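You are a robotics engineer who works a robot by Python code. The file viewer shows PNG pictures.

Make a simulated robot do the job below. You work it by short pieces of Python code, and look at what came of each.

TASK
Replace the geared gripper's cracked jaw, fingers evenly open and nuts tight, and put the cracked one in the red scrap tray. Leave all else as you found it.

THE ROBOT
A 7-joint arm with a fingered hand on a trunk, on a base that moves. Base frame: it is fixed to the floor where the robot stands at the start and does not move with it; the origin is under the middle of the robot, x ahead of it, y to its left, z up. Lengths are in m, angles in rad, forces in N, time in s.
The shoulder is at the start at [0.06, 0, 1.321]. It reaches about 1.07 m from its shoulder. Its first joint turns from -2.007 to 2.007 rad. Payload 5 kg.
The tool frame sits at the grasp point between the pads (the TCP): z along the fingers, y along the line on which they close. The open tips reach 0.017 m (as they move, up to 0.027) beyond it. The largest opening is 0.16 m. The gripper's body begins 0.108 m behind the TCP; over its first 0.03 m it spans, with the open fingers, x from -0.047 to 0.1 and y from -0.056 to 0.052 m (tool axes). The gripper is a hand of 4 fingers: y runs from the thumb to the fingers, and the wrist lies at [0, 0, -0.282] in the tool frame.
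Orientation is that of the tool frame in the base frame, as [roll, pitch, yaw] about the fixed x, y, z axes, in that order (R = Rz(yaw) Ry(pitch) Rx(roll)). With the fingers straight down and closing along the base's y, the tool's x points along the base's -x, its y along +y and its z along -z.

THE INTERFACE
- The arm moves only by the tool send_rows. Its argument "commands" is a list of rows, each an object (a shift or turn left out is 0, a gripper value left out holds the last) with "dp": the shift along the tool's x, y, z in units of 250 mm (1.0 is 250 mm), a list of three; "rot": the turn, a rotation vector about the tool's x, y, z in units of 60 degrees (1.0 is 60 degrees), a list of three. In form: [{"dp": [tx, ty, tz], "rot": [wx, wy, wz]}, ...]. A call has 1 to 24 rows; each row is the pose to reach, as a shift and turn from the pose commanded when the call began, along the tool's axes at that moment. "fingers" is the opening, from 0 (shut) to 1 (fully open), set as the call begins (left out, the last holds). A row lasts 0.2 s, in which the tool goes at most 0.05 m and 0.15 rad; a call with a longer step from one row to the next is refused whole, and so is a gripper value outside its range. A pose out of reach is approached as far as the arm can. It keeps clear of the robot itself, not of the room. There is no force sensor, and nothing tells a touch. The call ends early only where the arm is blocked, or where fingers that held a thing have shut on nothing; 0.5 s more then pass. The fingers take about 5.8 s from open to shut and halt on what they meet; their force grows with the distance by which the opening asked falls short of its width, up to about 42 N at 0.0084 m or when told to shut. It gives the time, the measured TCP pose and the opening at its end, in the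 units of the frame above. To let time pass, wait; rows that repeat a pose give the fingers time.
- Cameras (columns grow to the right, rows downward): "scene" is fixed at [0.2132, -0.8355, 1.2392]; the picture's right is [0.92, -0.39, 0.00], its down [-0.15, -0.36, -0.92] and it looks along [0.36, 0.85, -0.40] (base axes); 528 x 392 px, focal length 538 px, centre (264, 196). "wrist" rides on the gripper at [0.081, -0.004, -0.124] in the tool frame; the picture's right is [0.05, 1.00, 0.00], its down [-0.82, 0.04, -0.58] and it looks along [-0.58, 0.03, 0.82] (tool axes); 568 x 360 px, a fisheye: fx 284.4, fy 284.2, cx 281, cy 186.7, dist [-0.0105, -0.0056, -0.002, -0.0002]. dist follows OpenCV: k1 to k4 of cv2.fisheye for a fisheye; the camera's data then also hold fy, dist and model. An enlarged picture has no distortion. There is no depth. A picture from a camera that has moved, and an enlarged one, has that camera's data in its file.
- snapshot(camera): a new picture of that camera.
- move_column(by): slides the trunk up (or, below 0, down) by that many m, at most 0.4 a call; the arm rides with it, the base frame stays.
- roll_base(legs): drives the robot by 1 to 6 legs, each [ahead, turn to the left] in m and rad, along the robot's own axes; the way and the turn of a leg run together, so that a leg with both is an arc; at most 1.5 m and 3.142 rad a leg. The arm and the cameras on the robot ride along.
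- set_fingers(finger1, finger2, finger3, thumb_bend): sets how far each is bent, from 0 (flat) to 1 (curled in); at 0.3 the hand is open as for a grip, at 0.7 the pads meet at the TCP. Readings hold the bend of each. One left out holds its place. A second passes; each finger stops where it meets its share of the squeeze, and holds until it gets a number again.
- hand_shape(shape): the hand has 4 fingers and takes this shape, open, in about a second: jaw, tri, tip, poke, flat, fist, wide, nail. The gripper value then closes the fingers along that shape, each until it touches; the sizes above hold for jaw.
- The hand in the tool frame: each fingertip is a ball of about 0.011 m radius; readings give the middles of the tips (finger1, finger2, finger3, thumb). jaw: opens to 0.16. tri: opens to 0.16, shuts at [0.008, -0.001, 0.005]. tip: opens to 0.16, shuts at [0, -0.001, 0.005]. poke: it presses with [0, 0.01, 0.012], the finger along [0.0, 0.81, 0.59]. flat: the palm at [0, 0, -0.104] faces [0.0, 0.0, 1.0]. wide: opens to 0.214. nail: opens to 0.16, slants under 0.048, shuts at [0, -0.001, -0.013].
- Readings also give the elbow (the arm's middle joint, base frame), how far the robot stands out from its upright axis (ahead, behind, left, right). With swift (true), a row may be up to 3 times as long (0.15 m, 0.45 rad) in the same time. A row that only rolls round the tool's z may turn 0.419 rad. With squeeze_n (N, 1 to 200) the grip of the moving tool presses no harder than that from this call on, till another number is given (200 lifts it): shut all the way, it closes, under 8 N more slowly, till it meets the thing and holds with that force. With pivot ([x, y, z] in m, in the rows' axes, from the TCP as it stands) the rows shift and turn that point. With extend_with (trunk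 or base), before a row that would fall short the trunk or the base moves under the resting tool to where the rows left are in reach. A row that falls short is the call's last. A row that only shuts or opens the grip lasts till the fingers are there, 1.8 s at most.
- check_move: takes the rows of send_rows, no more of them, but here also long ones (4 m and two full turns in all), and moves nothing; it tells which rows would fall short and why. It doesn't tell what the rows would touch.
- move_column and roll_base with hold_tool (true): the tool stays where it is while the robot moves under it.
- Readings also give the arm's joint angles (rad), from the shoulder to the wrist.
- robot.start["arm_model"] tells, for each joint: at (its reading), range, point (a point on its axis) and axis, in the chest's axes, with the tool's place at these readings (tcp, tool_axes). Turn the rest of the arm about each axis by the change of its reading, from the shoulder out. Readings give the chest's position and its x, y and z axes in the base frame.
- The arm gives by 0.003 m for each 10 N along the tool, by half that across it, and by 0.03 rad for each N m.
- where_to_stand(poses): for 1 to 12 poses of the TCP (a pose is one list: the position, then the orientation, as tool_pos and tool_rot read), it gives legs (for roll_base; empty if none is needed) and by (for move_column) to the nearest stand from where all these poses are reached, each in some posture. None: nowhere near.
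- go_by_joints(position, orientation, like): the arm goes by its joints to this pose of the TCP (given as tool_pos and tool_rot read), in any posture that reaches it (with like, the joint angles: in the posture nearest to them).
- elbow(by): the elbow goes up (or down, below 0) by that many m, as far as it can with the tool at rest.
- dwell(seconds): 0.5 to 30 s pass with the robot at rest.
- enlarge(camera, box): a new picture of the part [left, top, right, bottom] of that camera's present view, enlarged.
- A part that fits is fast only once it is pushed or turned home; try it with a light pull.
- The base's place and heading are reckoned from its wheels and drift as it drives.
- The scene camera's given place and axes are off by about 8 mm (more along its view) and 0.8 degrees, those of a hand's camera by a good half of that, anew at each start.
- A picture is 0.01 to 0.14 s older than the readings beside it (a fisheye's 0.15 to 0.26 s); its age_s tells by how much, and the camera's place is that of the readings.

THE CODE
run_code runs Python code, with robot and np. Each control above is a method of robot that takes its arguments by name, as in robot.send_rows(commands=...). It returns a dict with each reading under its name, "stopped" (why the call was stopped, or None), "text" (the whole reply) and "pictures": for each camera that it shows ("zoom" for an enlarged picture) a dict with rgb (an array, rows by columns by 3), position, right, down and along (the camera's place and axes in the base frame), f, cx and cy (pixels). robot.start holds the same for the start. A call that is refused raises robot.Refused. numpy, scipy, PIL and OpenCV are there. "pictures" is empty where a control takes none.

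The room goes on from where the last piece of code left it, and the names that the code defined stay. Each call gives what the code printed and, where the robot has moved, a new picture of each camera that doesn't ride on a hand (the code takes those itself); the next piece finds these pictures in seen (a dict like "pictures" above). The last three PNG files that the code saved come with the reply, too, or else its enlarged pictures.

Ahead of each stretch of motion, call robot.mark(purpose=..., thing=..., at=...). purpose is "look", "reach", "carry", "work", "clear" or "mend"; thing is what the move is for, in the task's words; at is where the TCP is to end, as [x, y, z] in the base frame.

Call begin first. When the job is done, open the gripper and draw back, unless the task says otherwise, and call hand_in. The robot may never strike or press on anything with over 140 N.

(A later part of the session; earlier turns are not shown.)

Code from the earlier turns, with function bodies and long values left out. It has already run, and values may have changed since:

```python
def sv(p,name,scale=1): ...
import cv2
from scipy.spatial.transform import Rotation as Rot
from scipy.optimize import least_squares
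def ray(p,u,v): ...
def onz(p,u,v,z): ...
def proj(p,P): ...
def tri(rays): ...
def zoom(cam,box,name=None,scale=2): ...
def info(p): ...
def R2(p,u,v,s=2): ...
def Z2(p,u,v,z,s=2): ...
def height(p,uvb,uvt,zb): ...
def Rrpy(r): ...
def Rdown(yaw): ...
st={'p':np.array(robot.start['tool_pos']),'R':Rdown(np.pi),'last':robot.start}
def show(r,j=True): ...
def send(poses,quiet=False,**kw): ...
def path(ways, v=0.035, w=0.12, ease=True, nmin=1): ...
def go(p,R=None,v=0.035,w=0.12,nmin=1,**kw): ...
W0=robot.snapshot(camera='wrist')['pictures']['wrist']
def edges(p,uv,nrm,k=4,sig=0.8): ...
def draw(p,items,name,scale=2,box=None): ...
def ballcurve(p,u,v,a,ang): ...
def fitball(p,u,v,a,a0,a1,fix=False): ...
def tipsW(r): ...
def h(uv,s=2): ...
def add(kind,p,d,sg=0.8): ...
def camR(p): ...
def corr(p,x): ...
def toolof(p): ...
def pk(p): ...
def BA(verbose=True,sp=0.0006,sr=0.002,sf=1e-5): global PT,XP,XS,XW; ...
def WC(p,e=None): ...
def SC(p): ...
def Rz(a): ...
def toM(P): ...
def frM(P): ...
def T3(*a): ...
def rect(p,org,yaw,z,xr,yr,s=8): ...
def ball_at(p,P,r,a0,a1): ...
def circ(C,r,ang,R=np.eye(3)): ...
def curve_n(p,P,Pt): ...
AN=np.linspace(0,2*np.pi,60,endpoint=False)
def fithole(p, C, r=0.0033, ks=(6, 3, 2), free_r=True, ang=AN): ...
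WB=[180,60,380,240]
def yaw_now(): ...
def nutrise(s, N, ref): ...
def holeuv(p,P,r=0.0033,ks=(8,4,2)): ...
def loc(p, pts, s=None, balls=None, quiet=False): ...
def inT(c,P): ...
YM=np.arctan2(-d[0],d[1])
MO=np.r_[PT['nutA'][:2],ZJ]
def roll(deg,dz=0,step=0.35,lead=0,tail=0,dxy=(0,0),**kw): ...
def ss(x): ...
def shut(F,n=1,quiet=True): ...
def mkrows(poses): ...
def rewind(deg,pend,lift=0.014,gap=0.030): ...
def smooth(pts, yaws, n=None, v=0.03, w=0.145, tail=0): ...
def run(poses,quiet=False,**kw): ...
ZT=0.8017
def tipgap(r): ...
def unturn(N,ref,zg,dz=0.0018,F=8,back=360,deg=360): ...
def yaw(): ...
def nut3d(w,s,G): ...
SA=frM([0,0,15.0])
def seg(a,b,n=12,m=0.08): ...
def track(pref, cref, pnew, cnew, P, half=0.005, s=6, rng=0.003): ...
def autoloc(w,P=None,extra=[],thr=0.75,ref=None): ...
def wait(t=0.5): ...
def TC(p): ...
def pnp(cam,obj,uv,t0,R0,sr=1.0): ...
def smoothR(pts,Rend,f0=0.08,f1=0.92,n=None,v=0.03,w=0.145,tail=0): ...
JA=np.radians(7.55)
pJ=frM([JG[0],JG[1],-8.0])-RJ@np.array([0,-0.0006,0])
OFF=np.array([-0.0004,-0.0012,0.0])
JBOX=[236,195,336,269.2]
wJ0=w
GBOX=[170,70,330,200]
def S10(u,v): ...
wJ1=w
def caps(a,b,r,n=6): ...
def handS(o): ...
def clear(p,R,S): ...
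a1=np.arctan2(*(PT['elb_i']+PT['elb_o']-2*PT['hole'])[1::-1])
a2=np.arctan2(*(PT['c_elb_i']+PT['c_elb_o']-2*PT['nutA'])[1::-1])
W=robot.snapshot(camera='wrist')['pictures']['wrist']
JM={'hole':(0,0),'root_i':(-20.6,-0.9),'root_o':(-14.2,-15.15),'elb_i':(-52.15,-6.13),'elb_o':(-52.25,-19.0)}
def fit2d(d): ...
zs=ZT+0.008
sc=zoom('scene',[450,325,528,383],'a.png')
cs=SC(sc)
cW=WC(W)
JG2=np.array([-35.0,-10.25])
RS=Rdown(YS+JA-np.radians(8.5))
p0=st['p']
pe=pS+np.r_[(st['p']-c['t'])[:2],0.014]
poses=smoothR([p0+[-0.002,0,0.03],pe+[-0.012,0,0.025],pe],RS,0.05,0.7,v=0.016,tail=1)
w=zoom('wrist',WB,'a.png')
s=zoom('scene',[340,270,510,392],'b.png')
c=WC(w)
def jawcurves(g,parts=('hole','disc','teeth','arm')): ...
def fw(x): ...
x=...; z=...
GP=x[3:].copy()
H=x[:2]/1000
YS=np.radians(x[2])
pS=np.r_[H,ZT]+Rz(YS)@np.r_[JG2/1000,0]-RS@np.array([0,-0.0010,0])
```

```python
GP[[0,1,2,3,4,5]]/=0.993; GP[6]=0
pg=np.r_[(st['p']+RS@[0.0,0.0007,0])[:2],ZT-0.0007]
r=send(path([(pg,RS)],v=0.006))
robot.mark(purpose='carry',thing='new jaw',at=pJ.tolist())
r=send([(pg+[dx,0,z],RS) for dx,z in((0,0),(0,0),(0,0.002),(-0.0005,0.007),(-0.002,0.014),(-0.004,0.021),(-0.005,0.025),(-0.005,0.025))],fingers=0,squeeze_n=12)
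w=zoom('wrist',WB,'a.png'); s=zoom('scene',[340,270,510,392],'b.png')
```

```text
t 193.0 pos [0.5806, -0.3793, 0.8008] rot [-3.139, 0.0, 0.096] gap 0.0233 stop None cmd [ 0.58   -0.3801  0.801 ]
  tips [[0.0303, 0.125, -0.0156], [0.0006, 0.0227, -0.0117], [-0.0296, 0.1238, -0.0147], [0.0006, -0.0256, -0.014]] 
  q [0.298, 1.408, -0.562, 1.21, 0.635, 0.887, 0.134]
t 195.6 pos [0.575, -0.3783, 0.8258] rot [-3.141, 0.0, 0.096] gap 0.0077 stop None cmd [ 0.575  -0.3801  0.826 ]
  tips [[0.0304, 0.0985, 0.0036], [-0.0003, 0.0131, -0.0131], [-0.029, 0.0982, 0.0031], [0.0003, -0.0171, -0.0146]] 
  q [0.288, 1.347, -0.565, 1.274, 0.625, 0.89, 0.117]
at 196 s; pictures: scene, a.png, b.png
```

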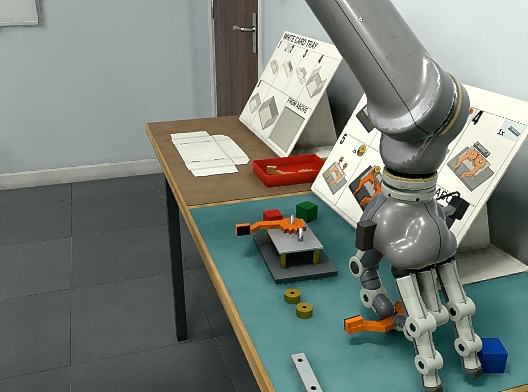

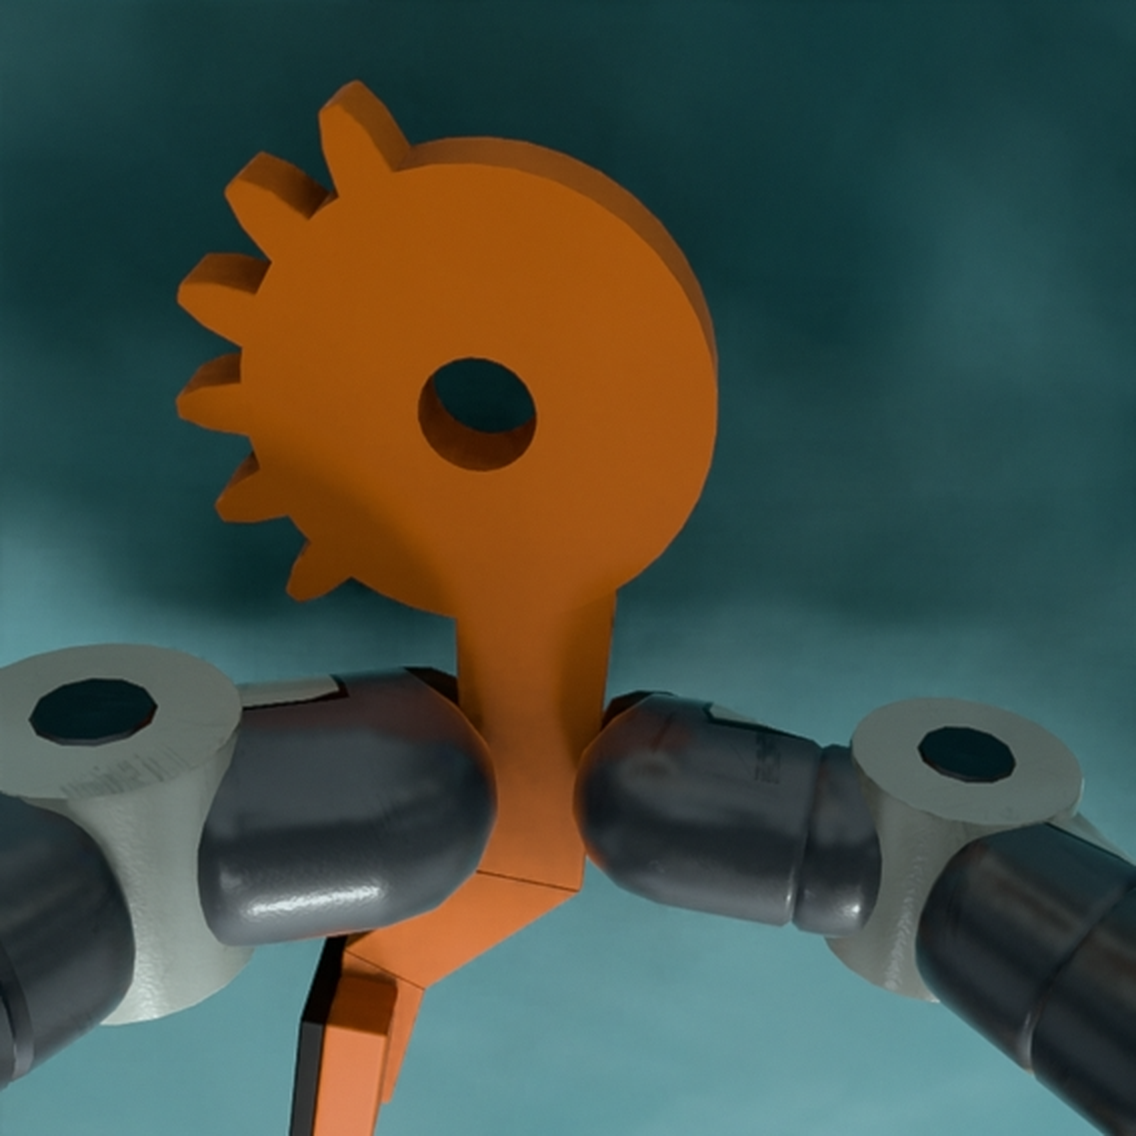

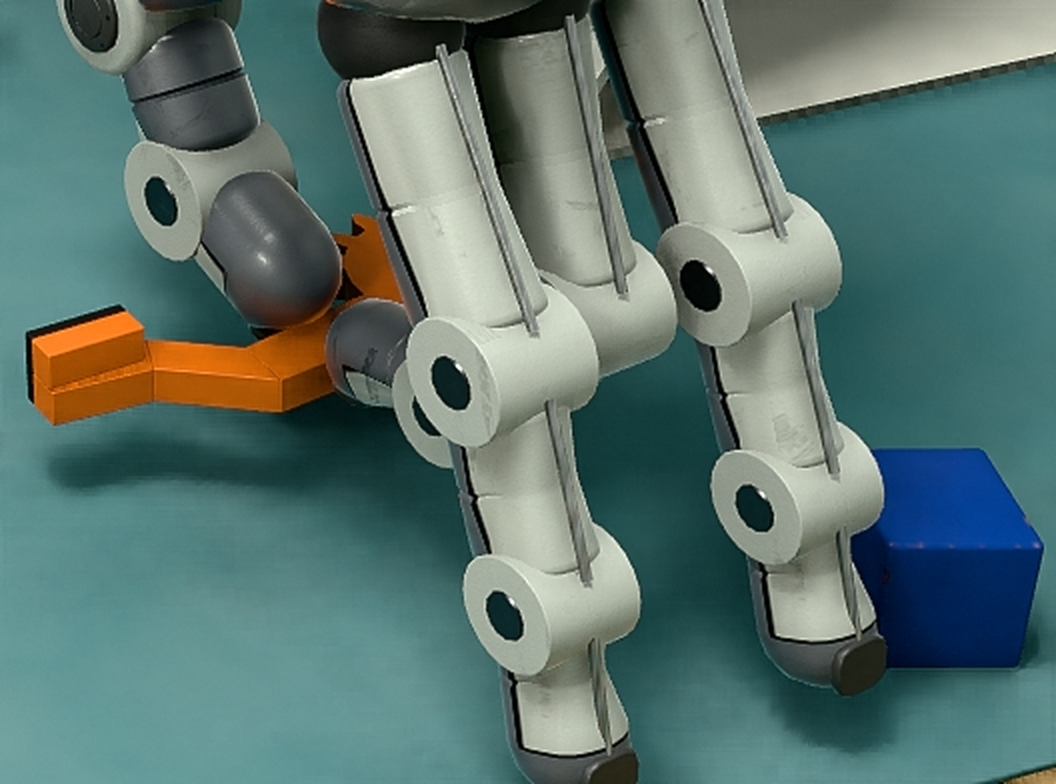

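```python
wH0,sH0=w,s
# more jaw points from the first calibration (jaw frame, top face z=0)
YS0=YM+a1-a2
J3={k:((PT[k]-PT['hole'])@Rz(YS0)*1000) for k in['padtop_tip_o','padtop_base_o','tip_bot_o','elb_o_bot','elb_o','elb_i','root_i','root_o']}; print({k:v.round(2) for k,v in J3.items()})
tc=TC(w)
tj,Rj=pnp(tc,[(0,0,0)]+[np.r_[JM[k],0] for k in('root_i','root_o','elb_o')]+[J3['padtop_base_o']],[h(u) for u in[(477.5,414),(456,618),(617,592),(579,892),(387,1036)]],[0.036,-0.006,-0.006],np.diag([1.,-1,-1])@Rz(-JA))
def fitjaw(cam,t,R,parts=('hole','disc','teeth','armtop'),pts=[],ks=(3,2,1.5),prior=0.05,quiet=False):
    P,Q=jawcurves(GP,parts); x=np.zeros(6)
    def tf(x,P): return t+x[:3]+np.atleast_2d(P)@(Rot.from_rotvec(x[3:]).as_matrix()@R).T
    for k in ks:
        a,n=curve_n(cam,tf(x,P),tf(x,Q)); e,g=edges(cam,a,n,k); ok=(g>1.5)&(a.min(1)>3)&(a.max(1)<564)
        f=lambda x:np.concatenate([((proj(cam,tf(x,P))-e)*n).sum(1)[ok]/0.25]+[(proj(cm,tf(x,np.array(p)/1000))[0]-uv)/0.5 for cm,p,uv in pts]+[x[3:]/prior])
        z=least_squares(f,x,loss='cauchy',x_scale=[.001]*3+[.02]*3); x=z.x
    sd=np.sqrt(np.diag(np.linalg.inv(z.jac.T@z.jac)))
    tn,Rn=t+x[:3],Rot.from_rotvec(x[3:]).as_matrix()@R
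    if not quiet: print('hole in tool',(tn*1000).round(2),'rpy',Rot.from_matrix(np.diag([1.,-1,-1])@Rn).as_euler('xyz',degrees=True).round(2),'sd',(sd[:3]*1000).round(2),np.degrees(sd[3:]).round(2),'med',np.median(np.abs(z.fun)).round(2),'pts',z.fun[ok.sum():-3].round(1))
    return tn,Rn
pts=[(tc,np.r_[JM['elb_o'],0],h((579,892))),(tc,J3['padtop_base_o'],h((387,1036)))]
tj,Rj=fitjaw(tc,tj,Rj); tj,Rj=fitjaw(tc,tj,Rj,pts=pts)
c=WC(w); cs=SC(s)
for k,uv in{'padtop_tip_o':(49,358),'padtop_base_o':(145,331),'tip_bot_o':(54,425),'elb_o':(281,380)}.items(): print(k,(proj(cs,c['t']+c['R']@(tj+Rj@J3[k]/1000))[0]-h(uv)).round(1))
print('cracked jaw seated, for comparison:'); t0=TC(wJ1); tq,Rq=fitjaw(t0,np.array([0.033,-0.006,-0.007]),np.diag([1.,-1,-1])@Rz(-JA),ks=(8,5,3,2,1.5))
draw(w,[(proj(tc,tj+jawcurves(GP)[0]@Rj.T),(0,255,255))],'a.png',3,(200,80,1150,1400))
```

```text
{'padtop_tip_o': array([-94.04,  -1.05,   7.89]), 'padtop_base_o': array([-72.42,  -0.89,   7.83]), 'tip_bot_o': array([-93.88,  -1.98,  -7.5 ]), 'elb_o_bot': array([-51.9 , -18.95,  -7.63]), 'elb_o': array([-52.11, -18.84,  -0.08]), 'elb_i': array([-52.01,  -6.03,  -0.07]), 'root_i': array([-20.74,  -0.85,  -0.04]), 'root_o': array([-14.1 , -15.16,  -0.  ])}
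t [37.04 -7.36 -9.49] +- [0.3  0.05 0.73] rot deg [-4.65  3.49  0.06] +- [0.45 0.39 0.09] res 0.92
hole in tool [36.91 -7.44 -9.19] rpy [-4.75 -3.61 -7.46] sd [0.02 0.01 0.05] [0.09 0.08 0.03] med 0.13 pts []
hole in tool [36.92 -7.44 -9.2 ] rpy [-4.72 -3.64 -7.46] sd [0.02 0.01 0.05] [0.09 0.08 0.03] med 0.07 pts [ 0.9  2.8 -3.1  2.1]
padtop_tip_o [-2.4 -4.4]
padtop_base_o [-3.2 -5.5]
tip_bot_o [-1.9 -4.1]
elb_o [-3.  -4.7]
cracked jaw seated, for comparison:
hole in tool [33.63 -6.85 -7.25] rpy [-0.2  -0.18 -8.73] sd [0.02 0.01 0.04] [0.09 0.09 0.03] med 0.96 pts []
at 196 s; pictures: a.png
```

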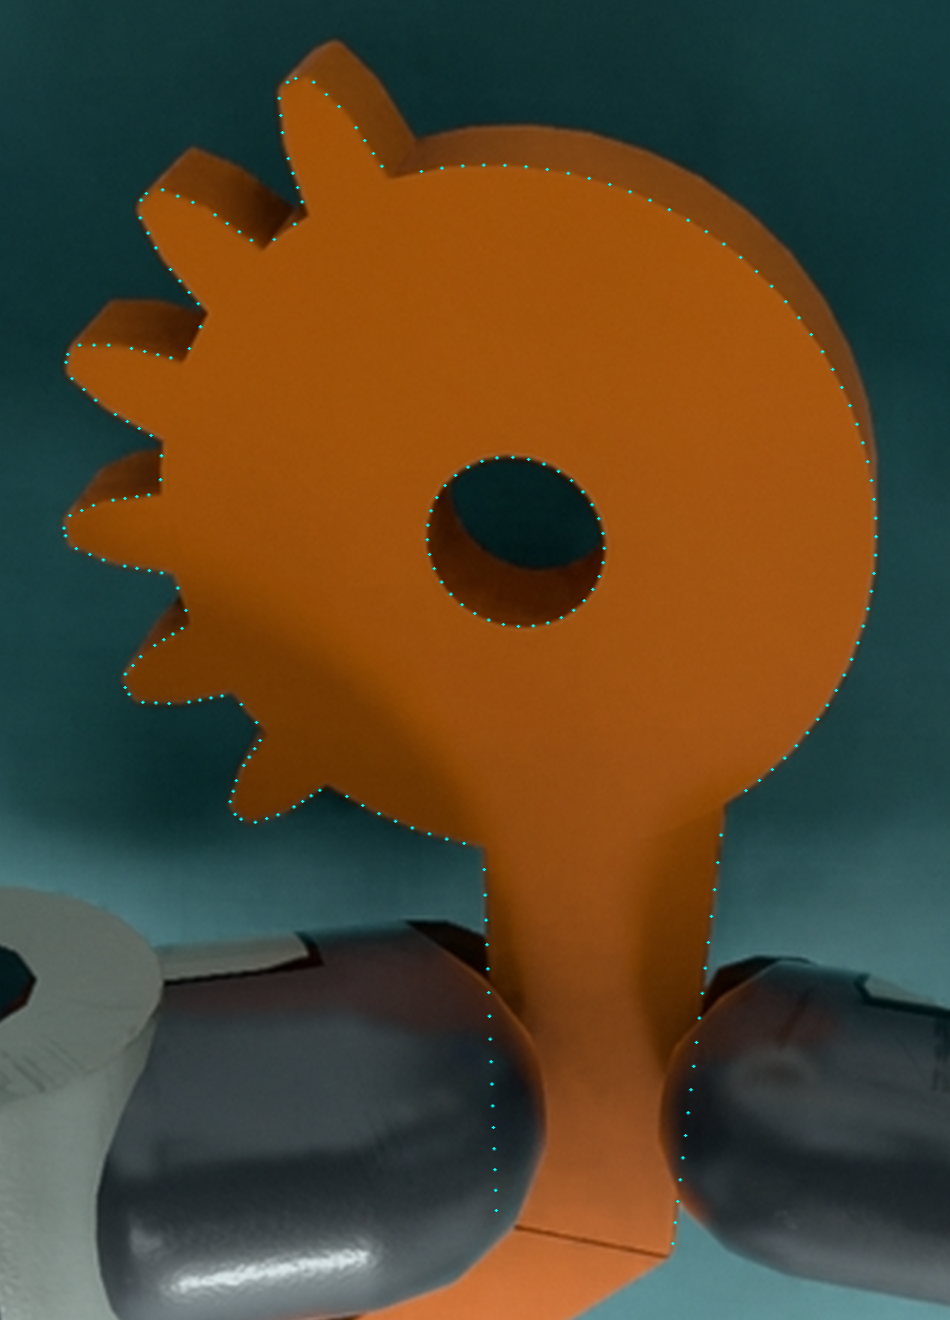

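```python
def toolfor(t,R,P,RW):
    Rt=RW@R.T; return np.array(P)-Rt@t,Rt
pI,RI=toolfor(tj,Rj,MO,Rz(YM)); print(pI,Rot.from_matrix(RI).as_euler('xyz'))
for q,rr in handS(0): print(toM(pI+RI@q/1000).round(1)-[0,0,rr],end=' ')
robot.mark(purpose='carry',thing='new jaw',at=pI.tolist())
p0=st['p']; pe=pI+OFF+[0,0,0.027]
poses=smoothR([p0+[-0.01,0.005,0.06],pe+[0.01,-0.08,0.05],pe+[0,0,0.03],pe],RI,0.15,0.85,v=0.028,tail=2)
print(np.array([toM(p) for p,R in poses])[::2].round(0))
r=run(poses)
GB2=[130,20,340,200]
w=zoom('wrist',GB2,'a.png'); wz=zoom('wrist',GBOX,'c.png'); s=zoom('scene',JBOX,'b.png')
```

```text
[ 0.5156099  -0.16701593  0.84569303] [-3.05162962  0.05205219 -0.01343406]
[-33.9 -24.4  -7.9] [-33.1 -29.8  -7. ] [-32.3 -35.3  -6.1] [-31.5 -40.7  -5.2] [-30.7 -46.2  -4.3] [-29.9 -51.6  -3.4] [-29.9 -51.6  -3.9] [-29.  -55.8   1.6] [-28.2 -60.1   7.1] [-27.3 -64.3  12.6] [-26.5 -68.5  18.1] [-25.6 -72.8  23.6] [-37.6   5.1  -5.2] [-38.1   9.3  -3.5] [-38.6  13.6  -1.8] [-39.1  17.8  -0.1] [-39.6  22.1   1.6] [-40.1  26.3   3.3] [-40.1  26.3   1.6] [-40.2  29.7   8.3] [-40.3  33.2  15. ] [-40.4  36.6  21.8] [-40.5  40.   28.5] [-40.6  43.4  35.2] [-34.9 -52.3  -2.9] [-25.  -50.9  -3.5] [-46.   25.5   3.5] [-34.1  27.1   2.9] [-38.2   4.2  -7.5] [-39.3  12.1  -6.7] [[  53. -213.  -23.]
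 [  43. -198.    4.]
 [  23. -162.   29.]
 [   2. -116.   44.]
 [ -16.  -70.   47.]
 [ -29.  -35.   41.]
 [ -36.  -15.   27.]
 [ -36.  -13.   19.]
 [ -36.  -13.   19.]]
t 199.2 pos [0.5155, -0.1667, 0.8737] rot [-3.049, 0.056, -0.013] gap 0.0076 stop None cmd [ 0.5152 -0.1682  0.8727]
  tips [[0.0304, 0.0985, 0.0036], [-0.0003, 0.0131, -0.0131], [-0.0306, 0.0974, 0.0039], [0.0003, -0.0171, -0.0146]] 
  q [-0.056, 1.061, -0.532, 1.845, 0.81, 0.752, 0.23]
at 199 s; pictures: scene, a.png, c.png, b.png
```

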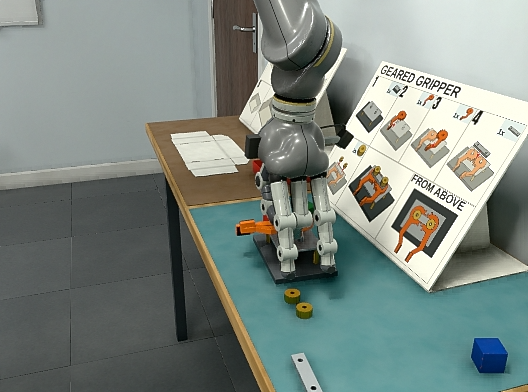

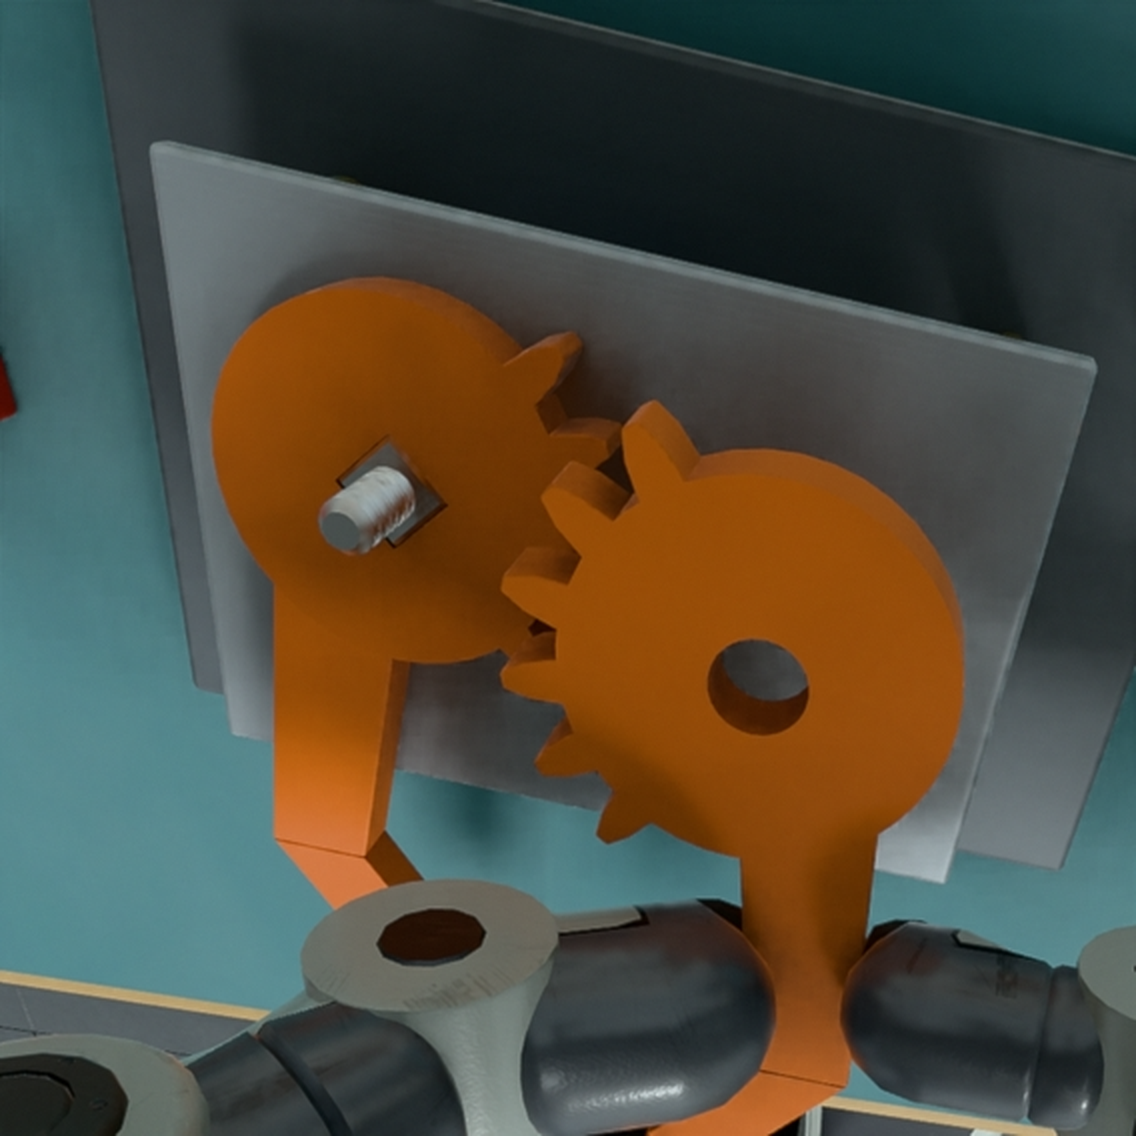

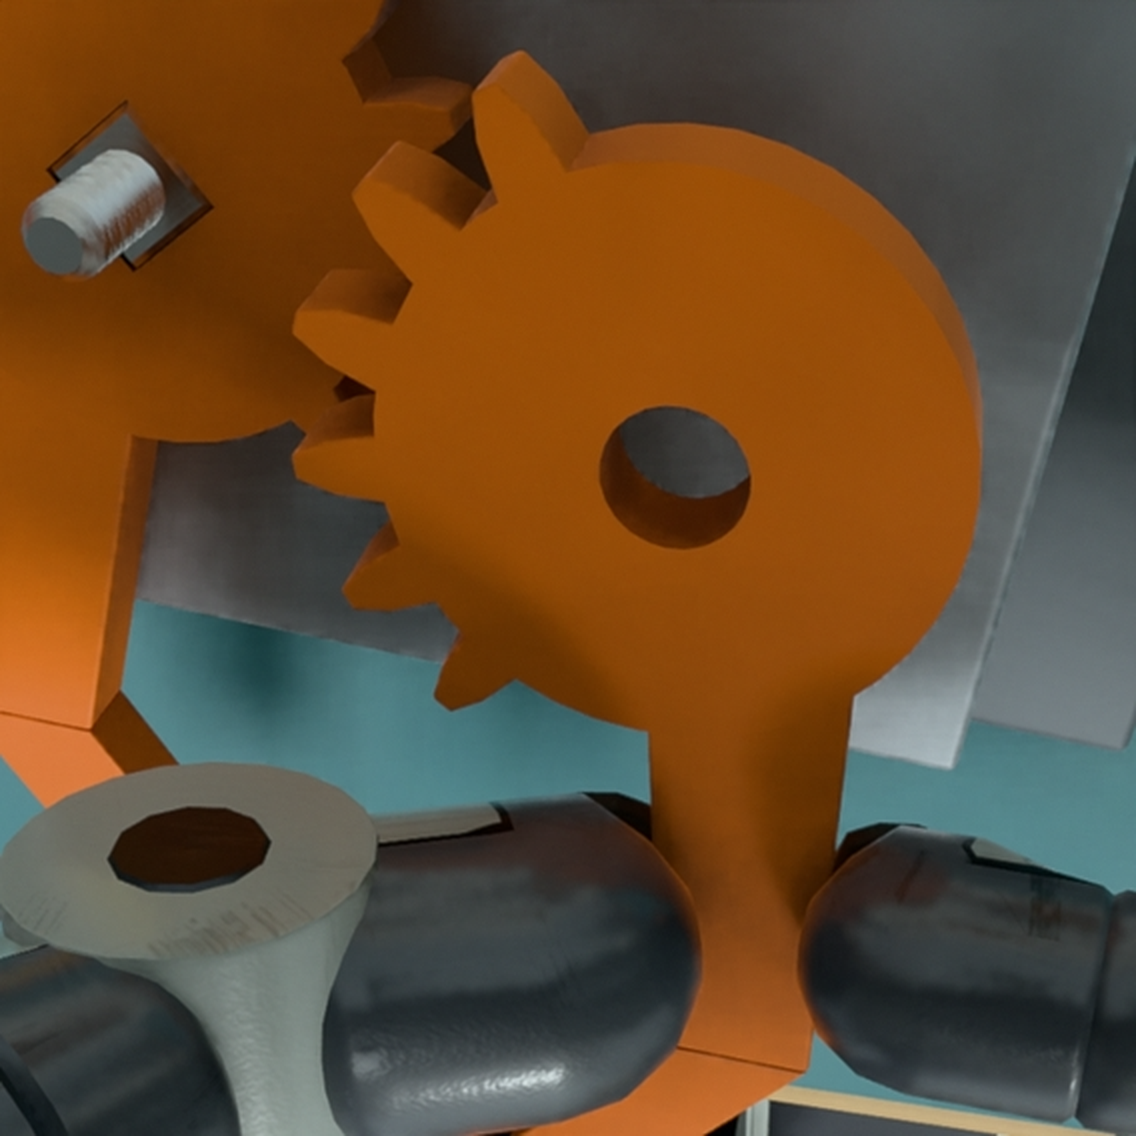

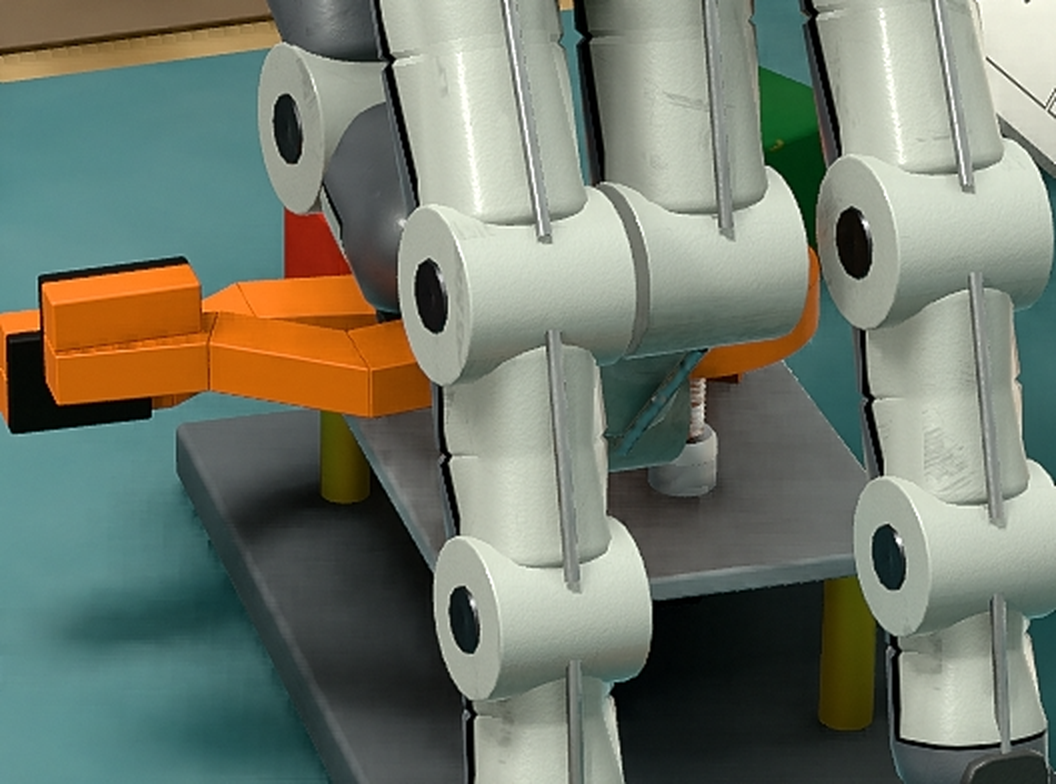

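```python
from matplotlib.path import Path as MPath
```

```text
Traceback (most recent call last):
  File "code74", line 2, in <module>
    from matplotlib.path import Path as MPath
ModuleNotFoundError: No module named 'matplotlib'
at 199 s; pictures: none, as the robot has not moved
```

```python
PL=np.array([-42.0,28.0,-28.0,76.0]); GA=0.0
def modelcurves(pl,ga=0.0,studA=True):
    P=[];Q=[];W_=[]; Rd,rh,w0_,w1_,w2_,rt,da=GP; Rg=Rz(ga); Cg=np.array([0,48.,0])
    def add_(p,q,wt=1): P.append(p);Q.append(q);W_.append(np.full(len(p),wt))
    def g_(p): return Cg+p@Rg.T
    for a0,a1_,n in((-35,128,50),(185,215,10)):
        a=np.radians(np.linspace(a0,a1_,n)); add_(g_(circ([0,0,0],Rd,a)),g_(circ([0,0,0],Rd,a+.005)))
    for k in range(5):
        R=Rz(np.radians(-45-22.5*k))
        for sg in(1,-1):
            a,b,cc=R@[np.sqrt(Rd**2-w0_**2),sg*w0_,0],R@[24,sg*w1_,0],R@[rt,sg*w2_,0]
            for u,v,n in((a,b,4),(b,cc,3)): p,q=seg(u,v,n,0.2); add_(g_(p),g_(q))
    for a,b in(('root_i','elb_i'),('root_o','elb_o')):
        p,q=seg(np.r_[JM[a],0]*[1,-1,1],np.r_[JM[b],0]*[1,-1,1],16); add_(g_(p),g_(q))
    a=np.linspace(0,2*np.pi,16,endpoint=False)
    for y in([48,0] if studA else [48]): add_(circ([0,y,15.0],2.0,a),circ([0,y,15.0],2.0,a+.01))
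    for u,v in(((pl[0],-28,-8.2),(pl[0],76,-8.2)),((pl[1],-28,-11.6),(pl[1],76,-11.6)),((-42,pl[2],-8.4),(28,pl[2],-8.4)),((-42,pl[3],-8.3),(28,pl[3],-8.3))):
        p,q=seg(u,v,30,0.04); add_(p,q,0.4)
    return frM(np.vstack(P)),frM(np.vstack(Q)),np.concatenate(W_)
def occl(p,held):
    m=np.zeros(p['rgb'].shape[:2],np.uint8); tc=TC(p)
    polys=list(held)+[np.array([q for q,r in S])/1000 for S in []]
    for a,b,r in(((0,12,-12),(0,50,-19),12),((0,-17,-14),(0,-50,-21),15),((0,45,-19),(0,65,-50),13),((0,-45,-21),(0,-65,-52),16)):
        polys.append(np.array([np.array(e)+r*np.array(d) for e in(a,b) for d in np.vstack([np.eye(3),-np.eye(3),[[.7,0,.7],[.6,.6,.5],[.6,-.6,.5]]])])/1000)
    for P in polys: cv2.fillConvexPoly(m,cv2.convexHull(proj(tc,P).astype(np.int32)),1)
    return cv2.dilate(m,np.ones((7,7),np.uint8))
def jawpolys(t,R):
    Rd=GP[0]; L=[circ([0,0,0],Rd,AN),np.array([np.r_[JM[k],0] for k in('root_i','root_o','elb_o','elb_i')])]
    L+=[np.array([[20,2.5,0],[20,-2.5,0],[26.6,1,0],[26.6,-1,0],[24,2,0],[24,-2,0]])@Rz(np.radians(33.75+22.5*k)).T for k in range(6)]
    return [t+np.vstack([p,p-[0,0,8]])/1000@R.T for p in L]
def locE(p,held=[],studA=False,ks=(10,6,3,2,1.5),freepl=False,name=None,freega=False):
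    m=occl(p,held); rd=st['last']; x=np.r_[np.zeros(6),PL/1000,GA]
    for k in ks:
        c=WC(p,x[:6]); P,Q,Wt=modelcurves(x[6:10]*1000,x[10],studA); a,n=curve_n(c,P,Q); ins=(a.min(1)>4)&(a.max(1)<563); ai=np.clip(a,0,567).astype(int)
        isA=np.linalg.norm(P-SA,axis=1)<0.003
        e,g=edges(p,a,n,k); ok=ins&((m[ai[:,1],ai[:,0]]==0)|isA)&(g>1.2)
        f=lambda x:np.r_[(((proj(WC(p,x[:6]),modelcurves(x[6:10]*1000,x[10],studA)[0])-e)*n).sum(1)*Wt)[ok]/max(0.25,k/6),x[:3]/0.002,x[3:6]/0.004,(x[6:10]-PL/1000)/(0.001 if freepl else 0.00005),(x[10]-GA)/(0.02 if freega else 0.0003)]
        z=least_squares(f,x,loss='cauchy',x_scale=0.001); x=z.x
    XP[pk(p)]=x[:6]; c=WC(p)
    print('tool-cmd',((c['t']-st['p'])*1000).round(2),'e',x[:6].round(4),'n',ok.sum(),'med',np.median(np.abs(z.fun)).round(2),'pl',(x[6:10]*1000).round(2),'ga',np.degrees(x[10]).round(2))
    if name: draw(p,[(proj(c,modelcurves(x[6:10]*1000,x[10],studA)[0])[ok],(0,255,255))],name,2)
    c['x']=x; return c
def jawM(c,t,R):
    P=toM(c['t']+c['R']@t); e=Rot.from_matrix(Rz(YM).T@c['R']@R).as_euler('xyz',degrees=True); print('JAW in model: top',P.round(2),'bottom',toM(c['t']+c['R']@(t+R@[0,0,-0.008])).round(2),'rpy',e.round(2)); return P,e
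# reference: the old jaw, seated
c0=WC(wJ0); t0,R0_=c0['R'].T@(MO-c0['t']),c0['R'].T@Rz(YM)
t0,R0_=fitjaw(TC(wJ0),t0,R0_,parts=('hole','disc','teeth','arm'),ks=(3,2,1.5)); c0=locE(wJ0,jawpolys(t0,R0_),studA=True,freepl=True); jawM(c0,t0,R0_)
tj,Rj=fitjaw(TC(wz),tj,Rj,ks=(5,3,2,1.5)); tj2,Rj2=fitjaw(TC(w),tj,Rj)
c=locE(w,jawpolys(tj,Rj),freepl=True,freega=True,name='a.png'); jawM(c,tj,Rj)
cs=SC(s)
for k,uv in{'padtop_tip_o':(54,301),'padtop_base_o':(200,287),'tip_bot_o':(59,404),'elb_o':(371,368)}.items(): print(k,(proj(cs,c['t']+c['R']@(tj+Rj@J3[k]/1000))[0]-h(uv)).round(1))
```

```text
hole in tool [32.8  -6.26  4.43] rpy [-0.23 -0.21 -7.46] sd [0.02 0.01 0.06] [0.09 0.1  0.02] med 0.87 pts []
tool-cmd [ 5.1   2.55 -4.26] e [ 0.0014 -0.0008  0.0085 -0.0655  0.0009 -0.0009] n 81 med 0.31 pl [-42.96  28.   -30.91  76.  ] ga -0.0
JAW in model: top [ 0.02  0.72 10.  ] bottom [0.11 0.18 2.02] rpy [-3.89 -0.66  0.17]
hole in tool [36.71 -7.51 -9.7 ] rpy [-4.84 -5.22 -7.46] sd [0.01 0.01 0.04] [0.07 0.06 0.03] med 0.97 pts []
hole in tool [36.71 -7.54 -9.63] rpy [-4.82 -5.33 -7.45] sd [0.02 0.01 0.06] [0.1  0.08 0.04] med 0.89 pts []
tool-cmd [-0.64  2.11 -0.25] e [ 0.001  -0.0011 -0.002  -0.001  -0.0012 -0.0034] n 208 med 0.23 pl [-41.56  27.9  -27.75  75.8 ] ga 0.14
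JAW in model: top [-1.36  0.9  27.14] bottom [-1.16  0.87 19.15] rpy [-0.24 -1.43  0.08]
padtop_tip_o [-0.6  3.2]
padtop_base_o [-0.3  0.1]
tip_bot_o [0.5 1.1]
elb_o [-0.7  1.4]
at 199 s; pictures: a.png
```

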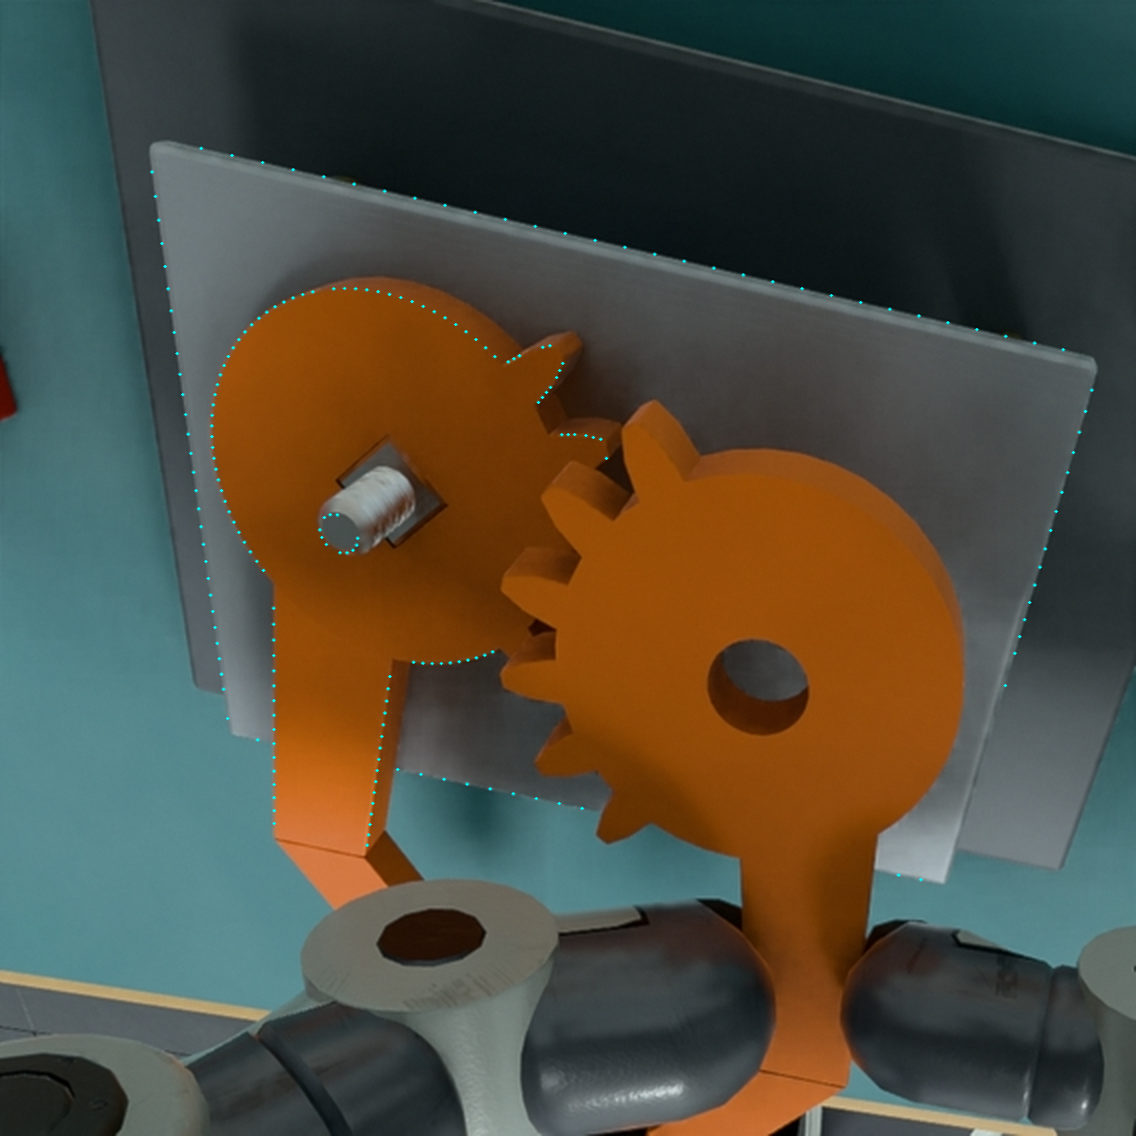

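```python
PL=c['x'][6:10]*1000; GA=c['x'][10]; XP.pop(pk(wJ0))
def aim(c,t,R,z,dyaw=0.0,dxy=(0,0),pitch=0):
    # command that brings the held part to height z over its seat, keeping the present error between true and commanded pose
    pt,Rt=toolfor(t,R,frM([dxy[0],dxy[1],z]),Rz(YM+dyaw)@Rot.from_euler('y',pitch).as_matrix())
    return pt+(st['p']-c['t']),Rt@c['R'].T@st['R']
p1,R1=aim(c,tj,Rj,24.5,-GA); p2,_=aim(c,tj,Rj,11.0,-GA)
r=send([(p1,R1)]+[(p1+(p2-p1)*f,R1) for f in(0.15,0.4,0.7,0.9,1,1,1)])
def lookjaw(studA=True):
    global w,wz,s,c,tj,Rj
    w=zoom('wrist',GB2); wz=zoom('wrist',GBOX,'c.png'); s=zoom('scene',JBOX,'b.png')
    tj,Rj=fitjaw(TC(wz),tj,Rj,ks=(6,3,2,1.5)); c=locE(w,jawpolys(tj,Rj),studA=studA,freega=True); jawM(c,tj,Rj)
    if studA: print('stud A seen at',toM(fithole(WC(wz),SA,0.002,ks=(3,2,1.5))[0]).round(2))
lookjaw()
```

```text
t 200.9 pos [0.5161, -0.1685, 0.8577] rot [-3.04, 0.077, -0.014] gap 0.0065 stop None cmd [ 0.5162 -0.1691  0.8574]
  tips [[0.0304, 0.0985, 0.0036], [0.0, 0.0125, -0.0119], [-0.0302, 0.0959, 0.0036], [0.0003, -0.0171, -0.0146]] 
  q [-0.044, 1.108, -0.527, 1.798, 0.792, 0.778, 0.244]
hole in tool [ 36.69  -7.36 -10.02] rpy [-4.2  -5.63 -7.67] sd [0.02 0.01 0.05] [0.08 0.07 0.03] med 0.97 pts []
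tool-cmd [-0.14  1.14 -0.48] e [-0.0003 -0.0019 -0.0008 -0.001  -0.0011  0.0028] n 235 med 0.13 pl [-41.56  27.89 -27.74  75.79] ga 0.14
JAW in model: top [ 0.71 -1.27 11.18] bottom [ 0.78 -1.16  3.18] rpy [ 0.79 -0.49 -0.67]
stud A seen at [ 0.41  0.02 15.  ]
at 201 s; pictures: scene, c.png, b.png
```

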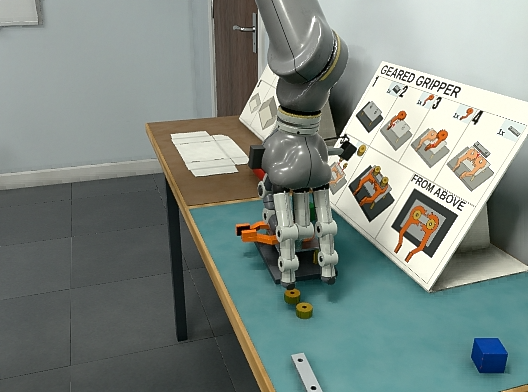

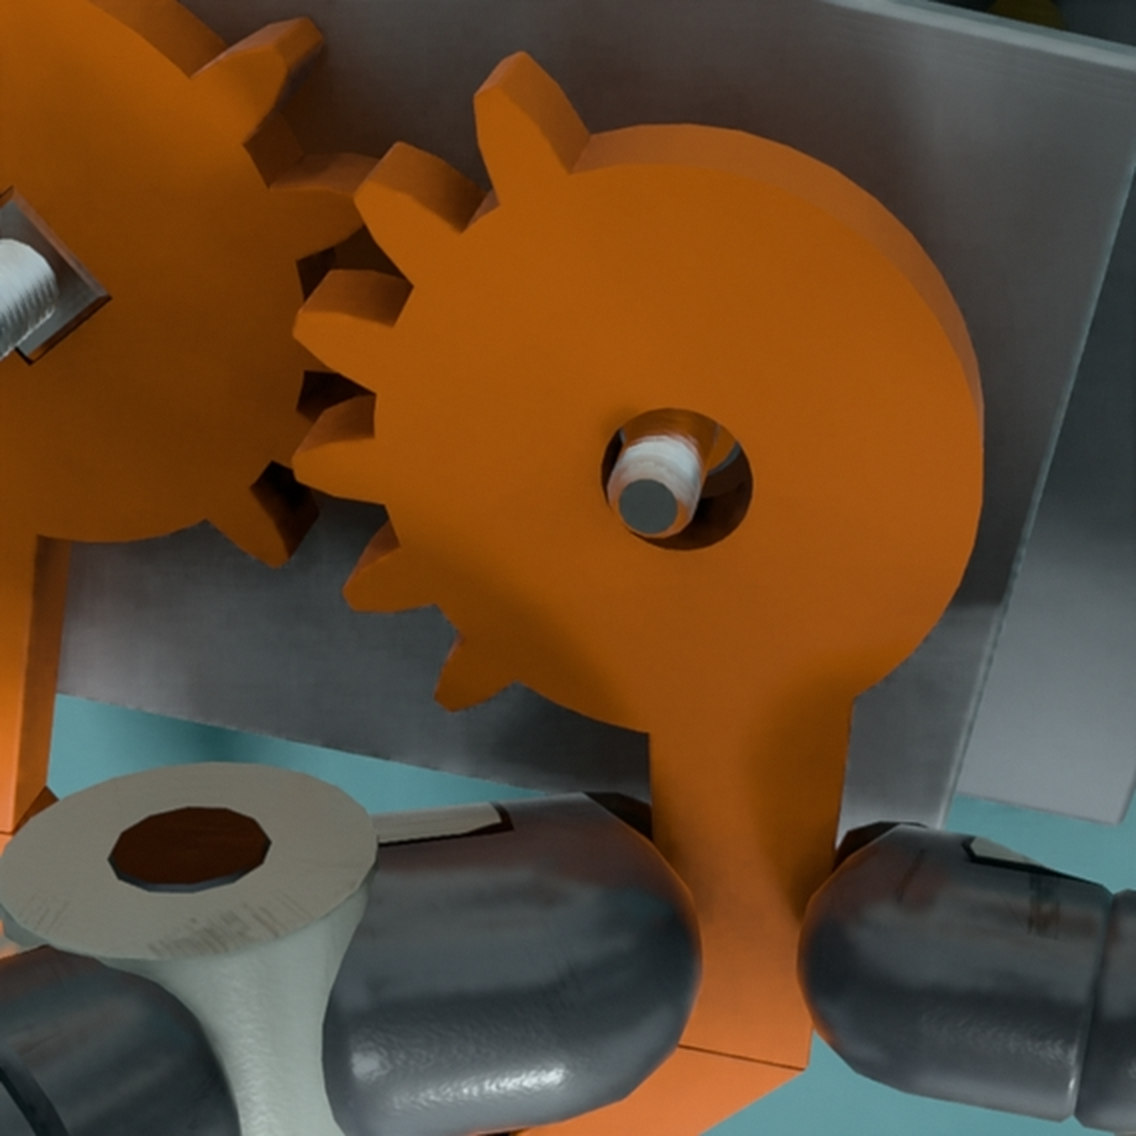

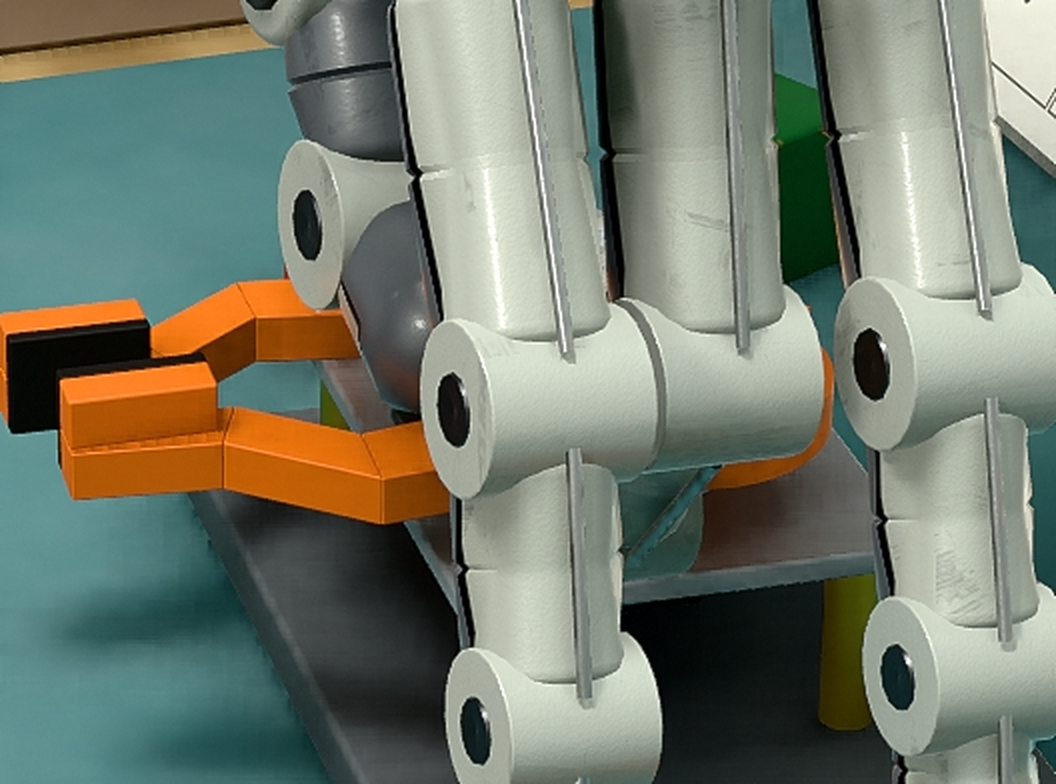

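```python
p1,R1=aim(c,tj,Rj,9.6,-GA,(0.25,-0.25))
r=send([((st['p']+p1)/2,R1),(p1,R1),(p1,R1),(p1,R1)])
lookjaw()
```

```text
t 201.8 pos [0.5165, -0.1673, 0.8556] rot [-3.06, 0.083, -0.008] gap 0.0065 stop None cmd [ 0.5159 -0.1685  0.8563]
  tips [[0.0304, 0.0985, 0.0036], [0.0, 0.0125, -0.0119], [-0.0302, 0.0948, 0.0043], [0.0003, -0.0171, -0.0146]] 
  q [-0.063, 1.115, -0.536, 1.796, 0.787, 0.771, 0.262]
hole in tool [ 36.62  -6.86 -10.45] rpy [-1.28 -6.28 -8.26] sd [0.02 0.01 0.04] [0.07 0.07 0.03] med 0.95 pts []
tool-cmd [0.41 1.05 0.5 ] e [ 0.0011 -0.0011 -0.0006 -0.048   0.1165 -0.0213] n 124 med 0.77 pl [-41.56  27.92 -28.42  76.  ] ga 1.2
JAW in model: top [-0.6   0.13 15.1 ] bottom [0.5  0.29 7.18] rpy [ 1.06 -7.88  0.35]
stud A seen at [ 0.12  0.36 15.  ]
at 202 s; pictures: scene, c.png, b.png
```

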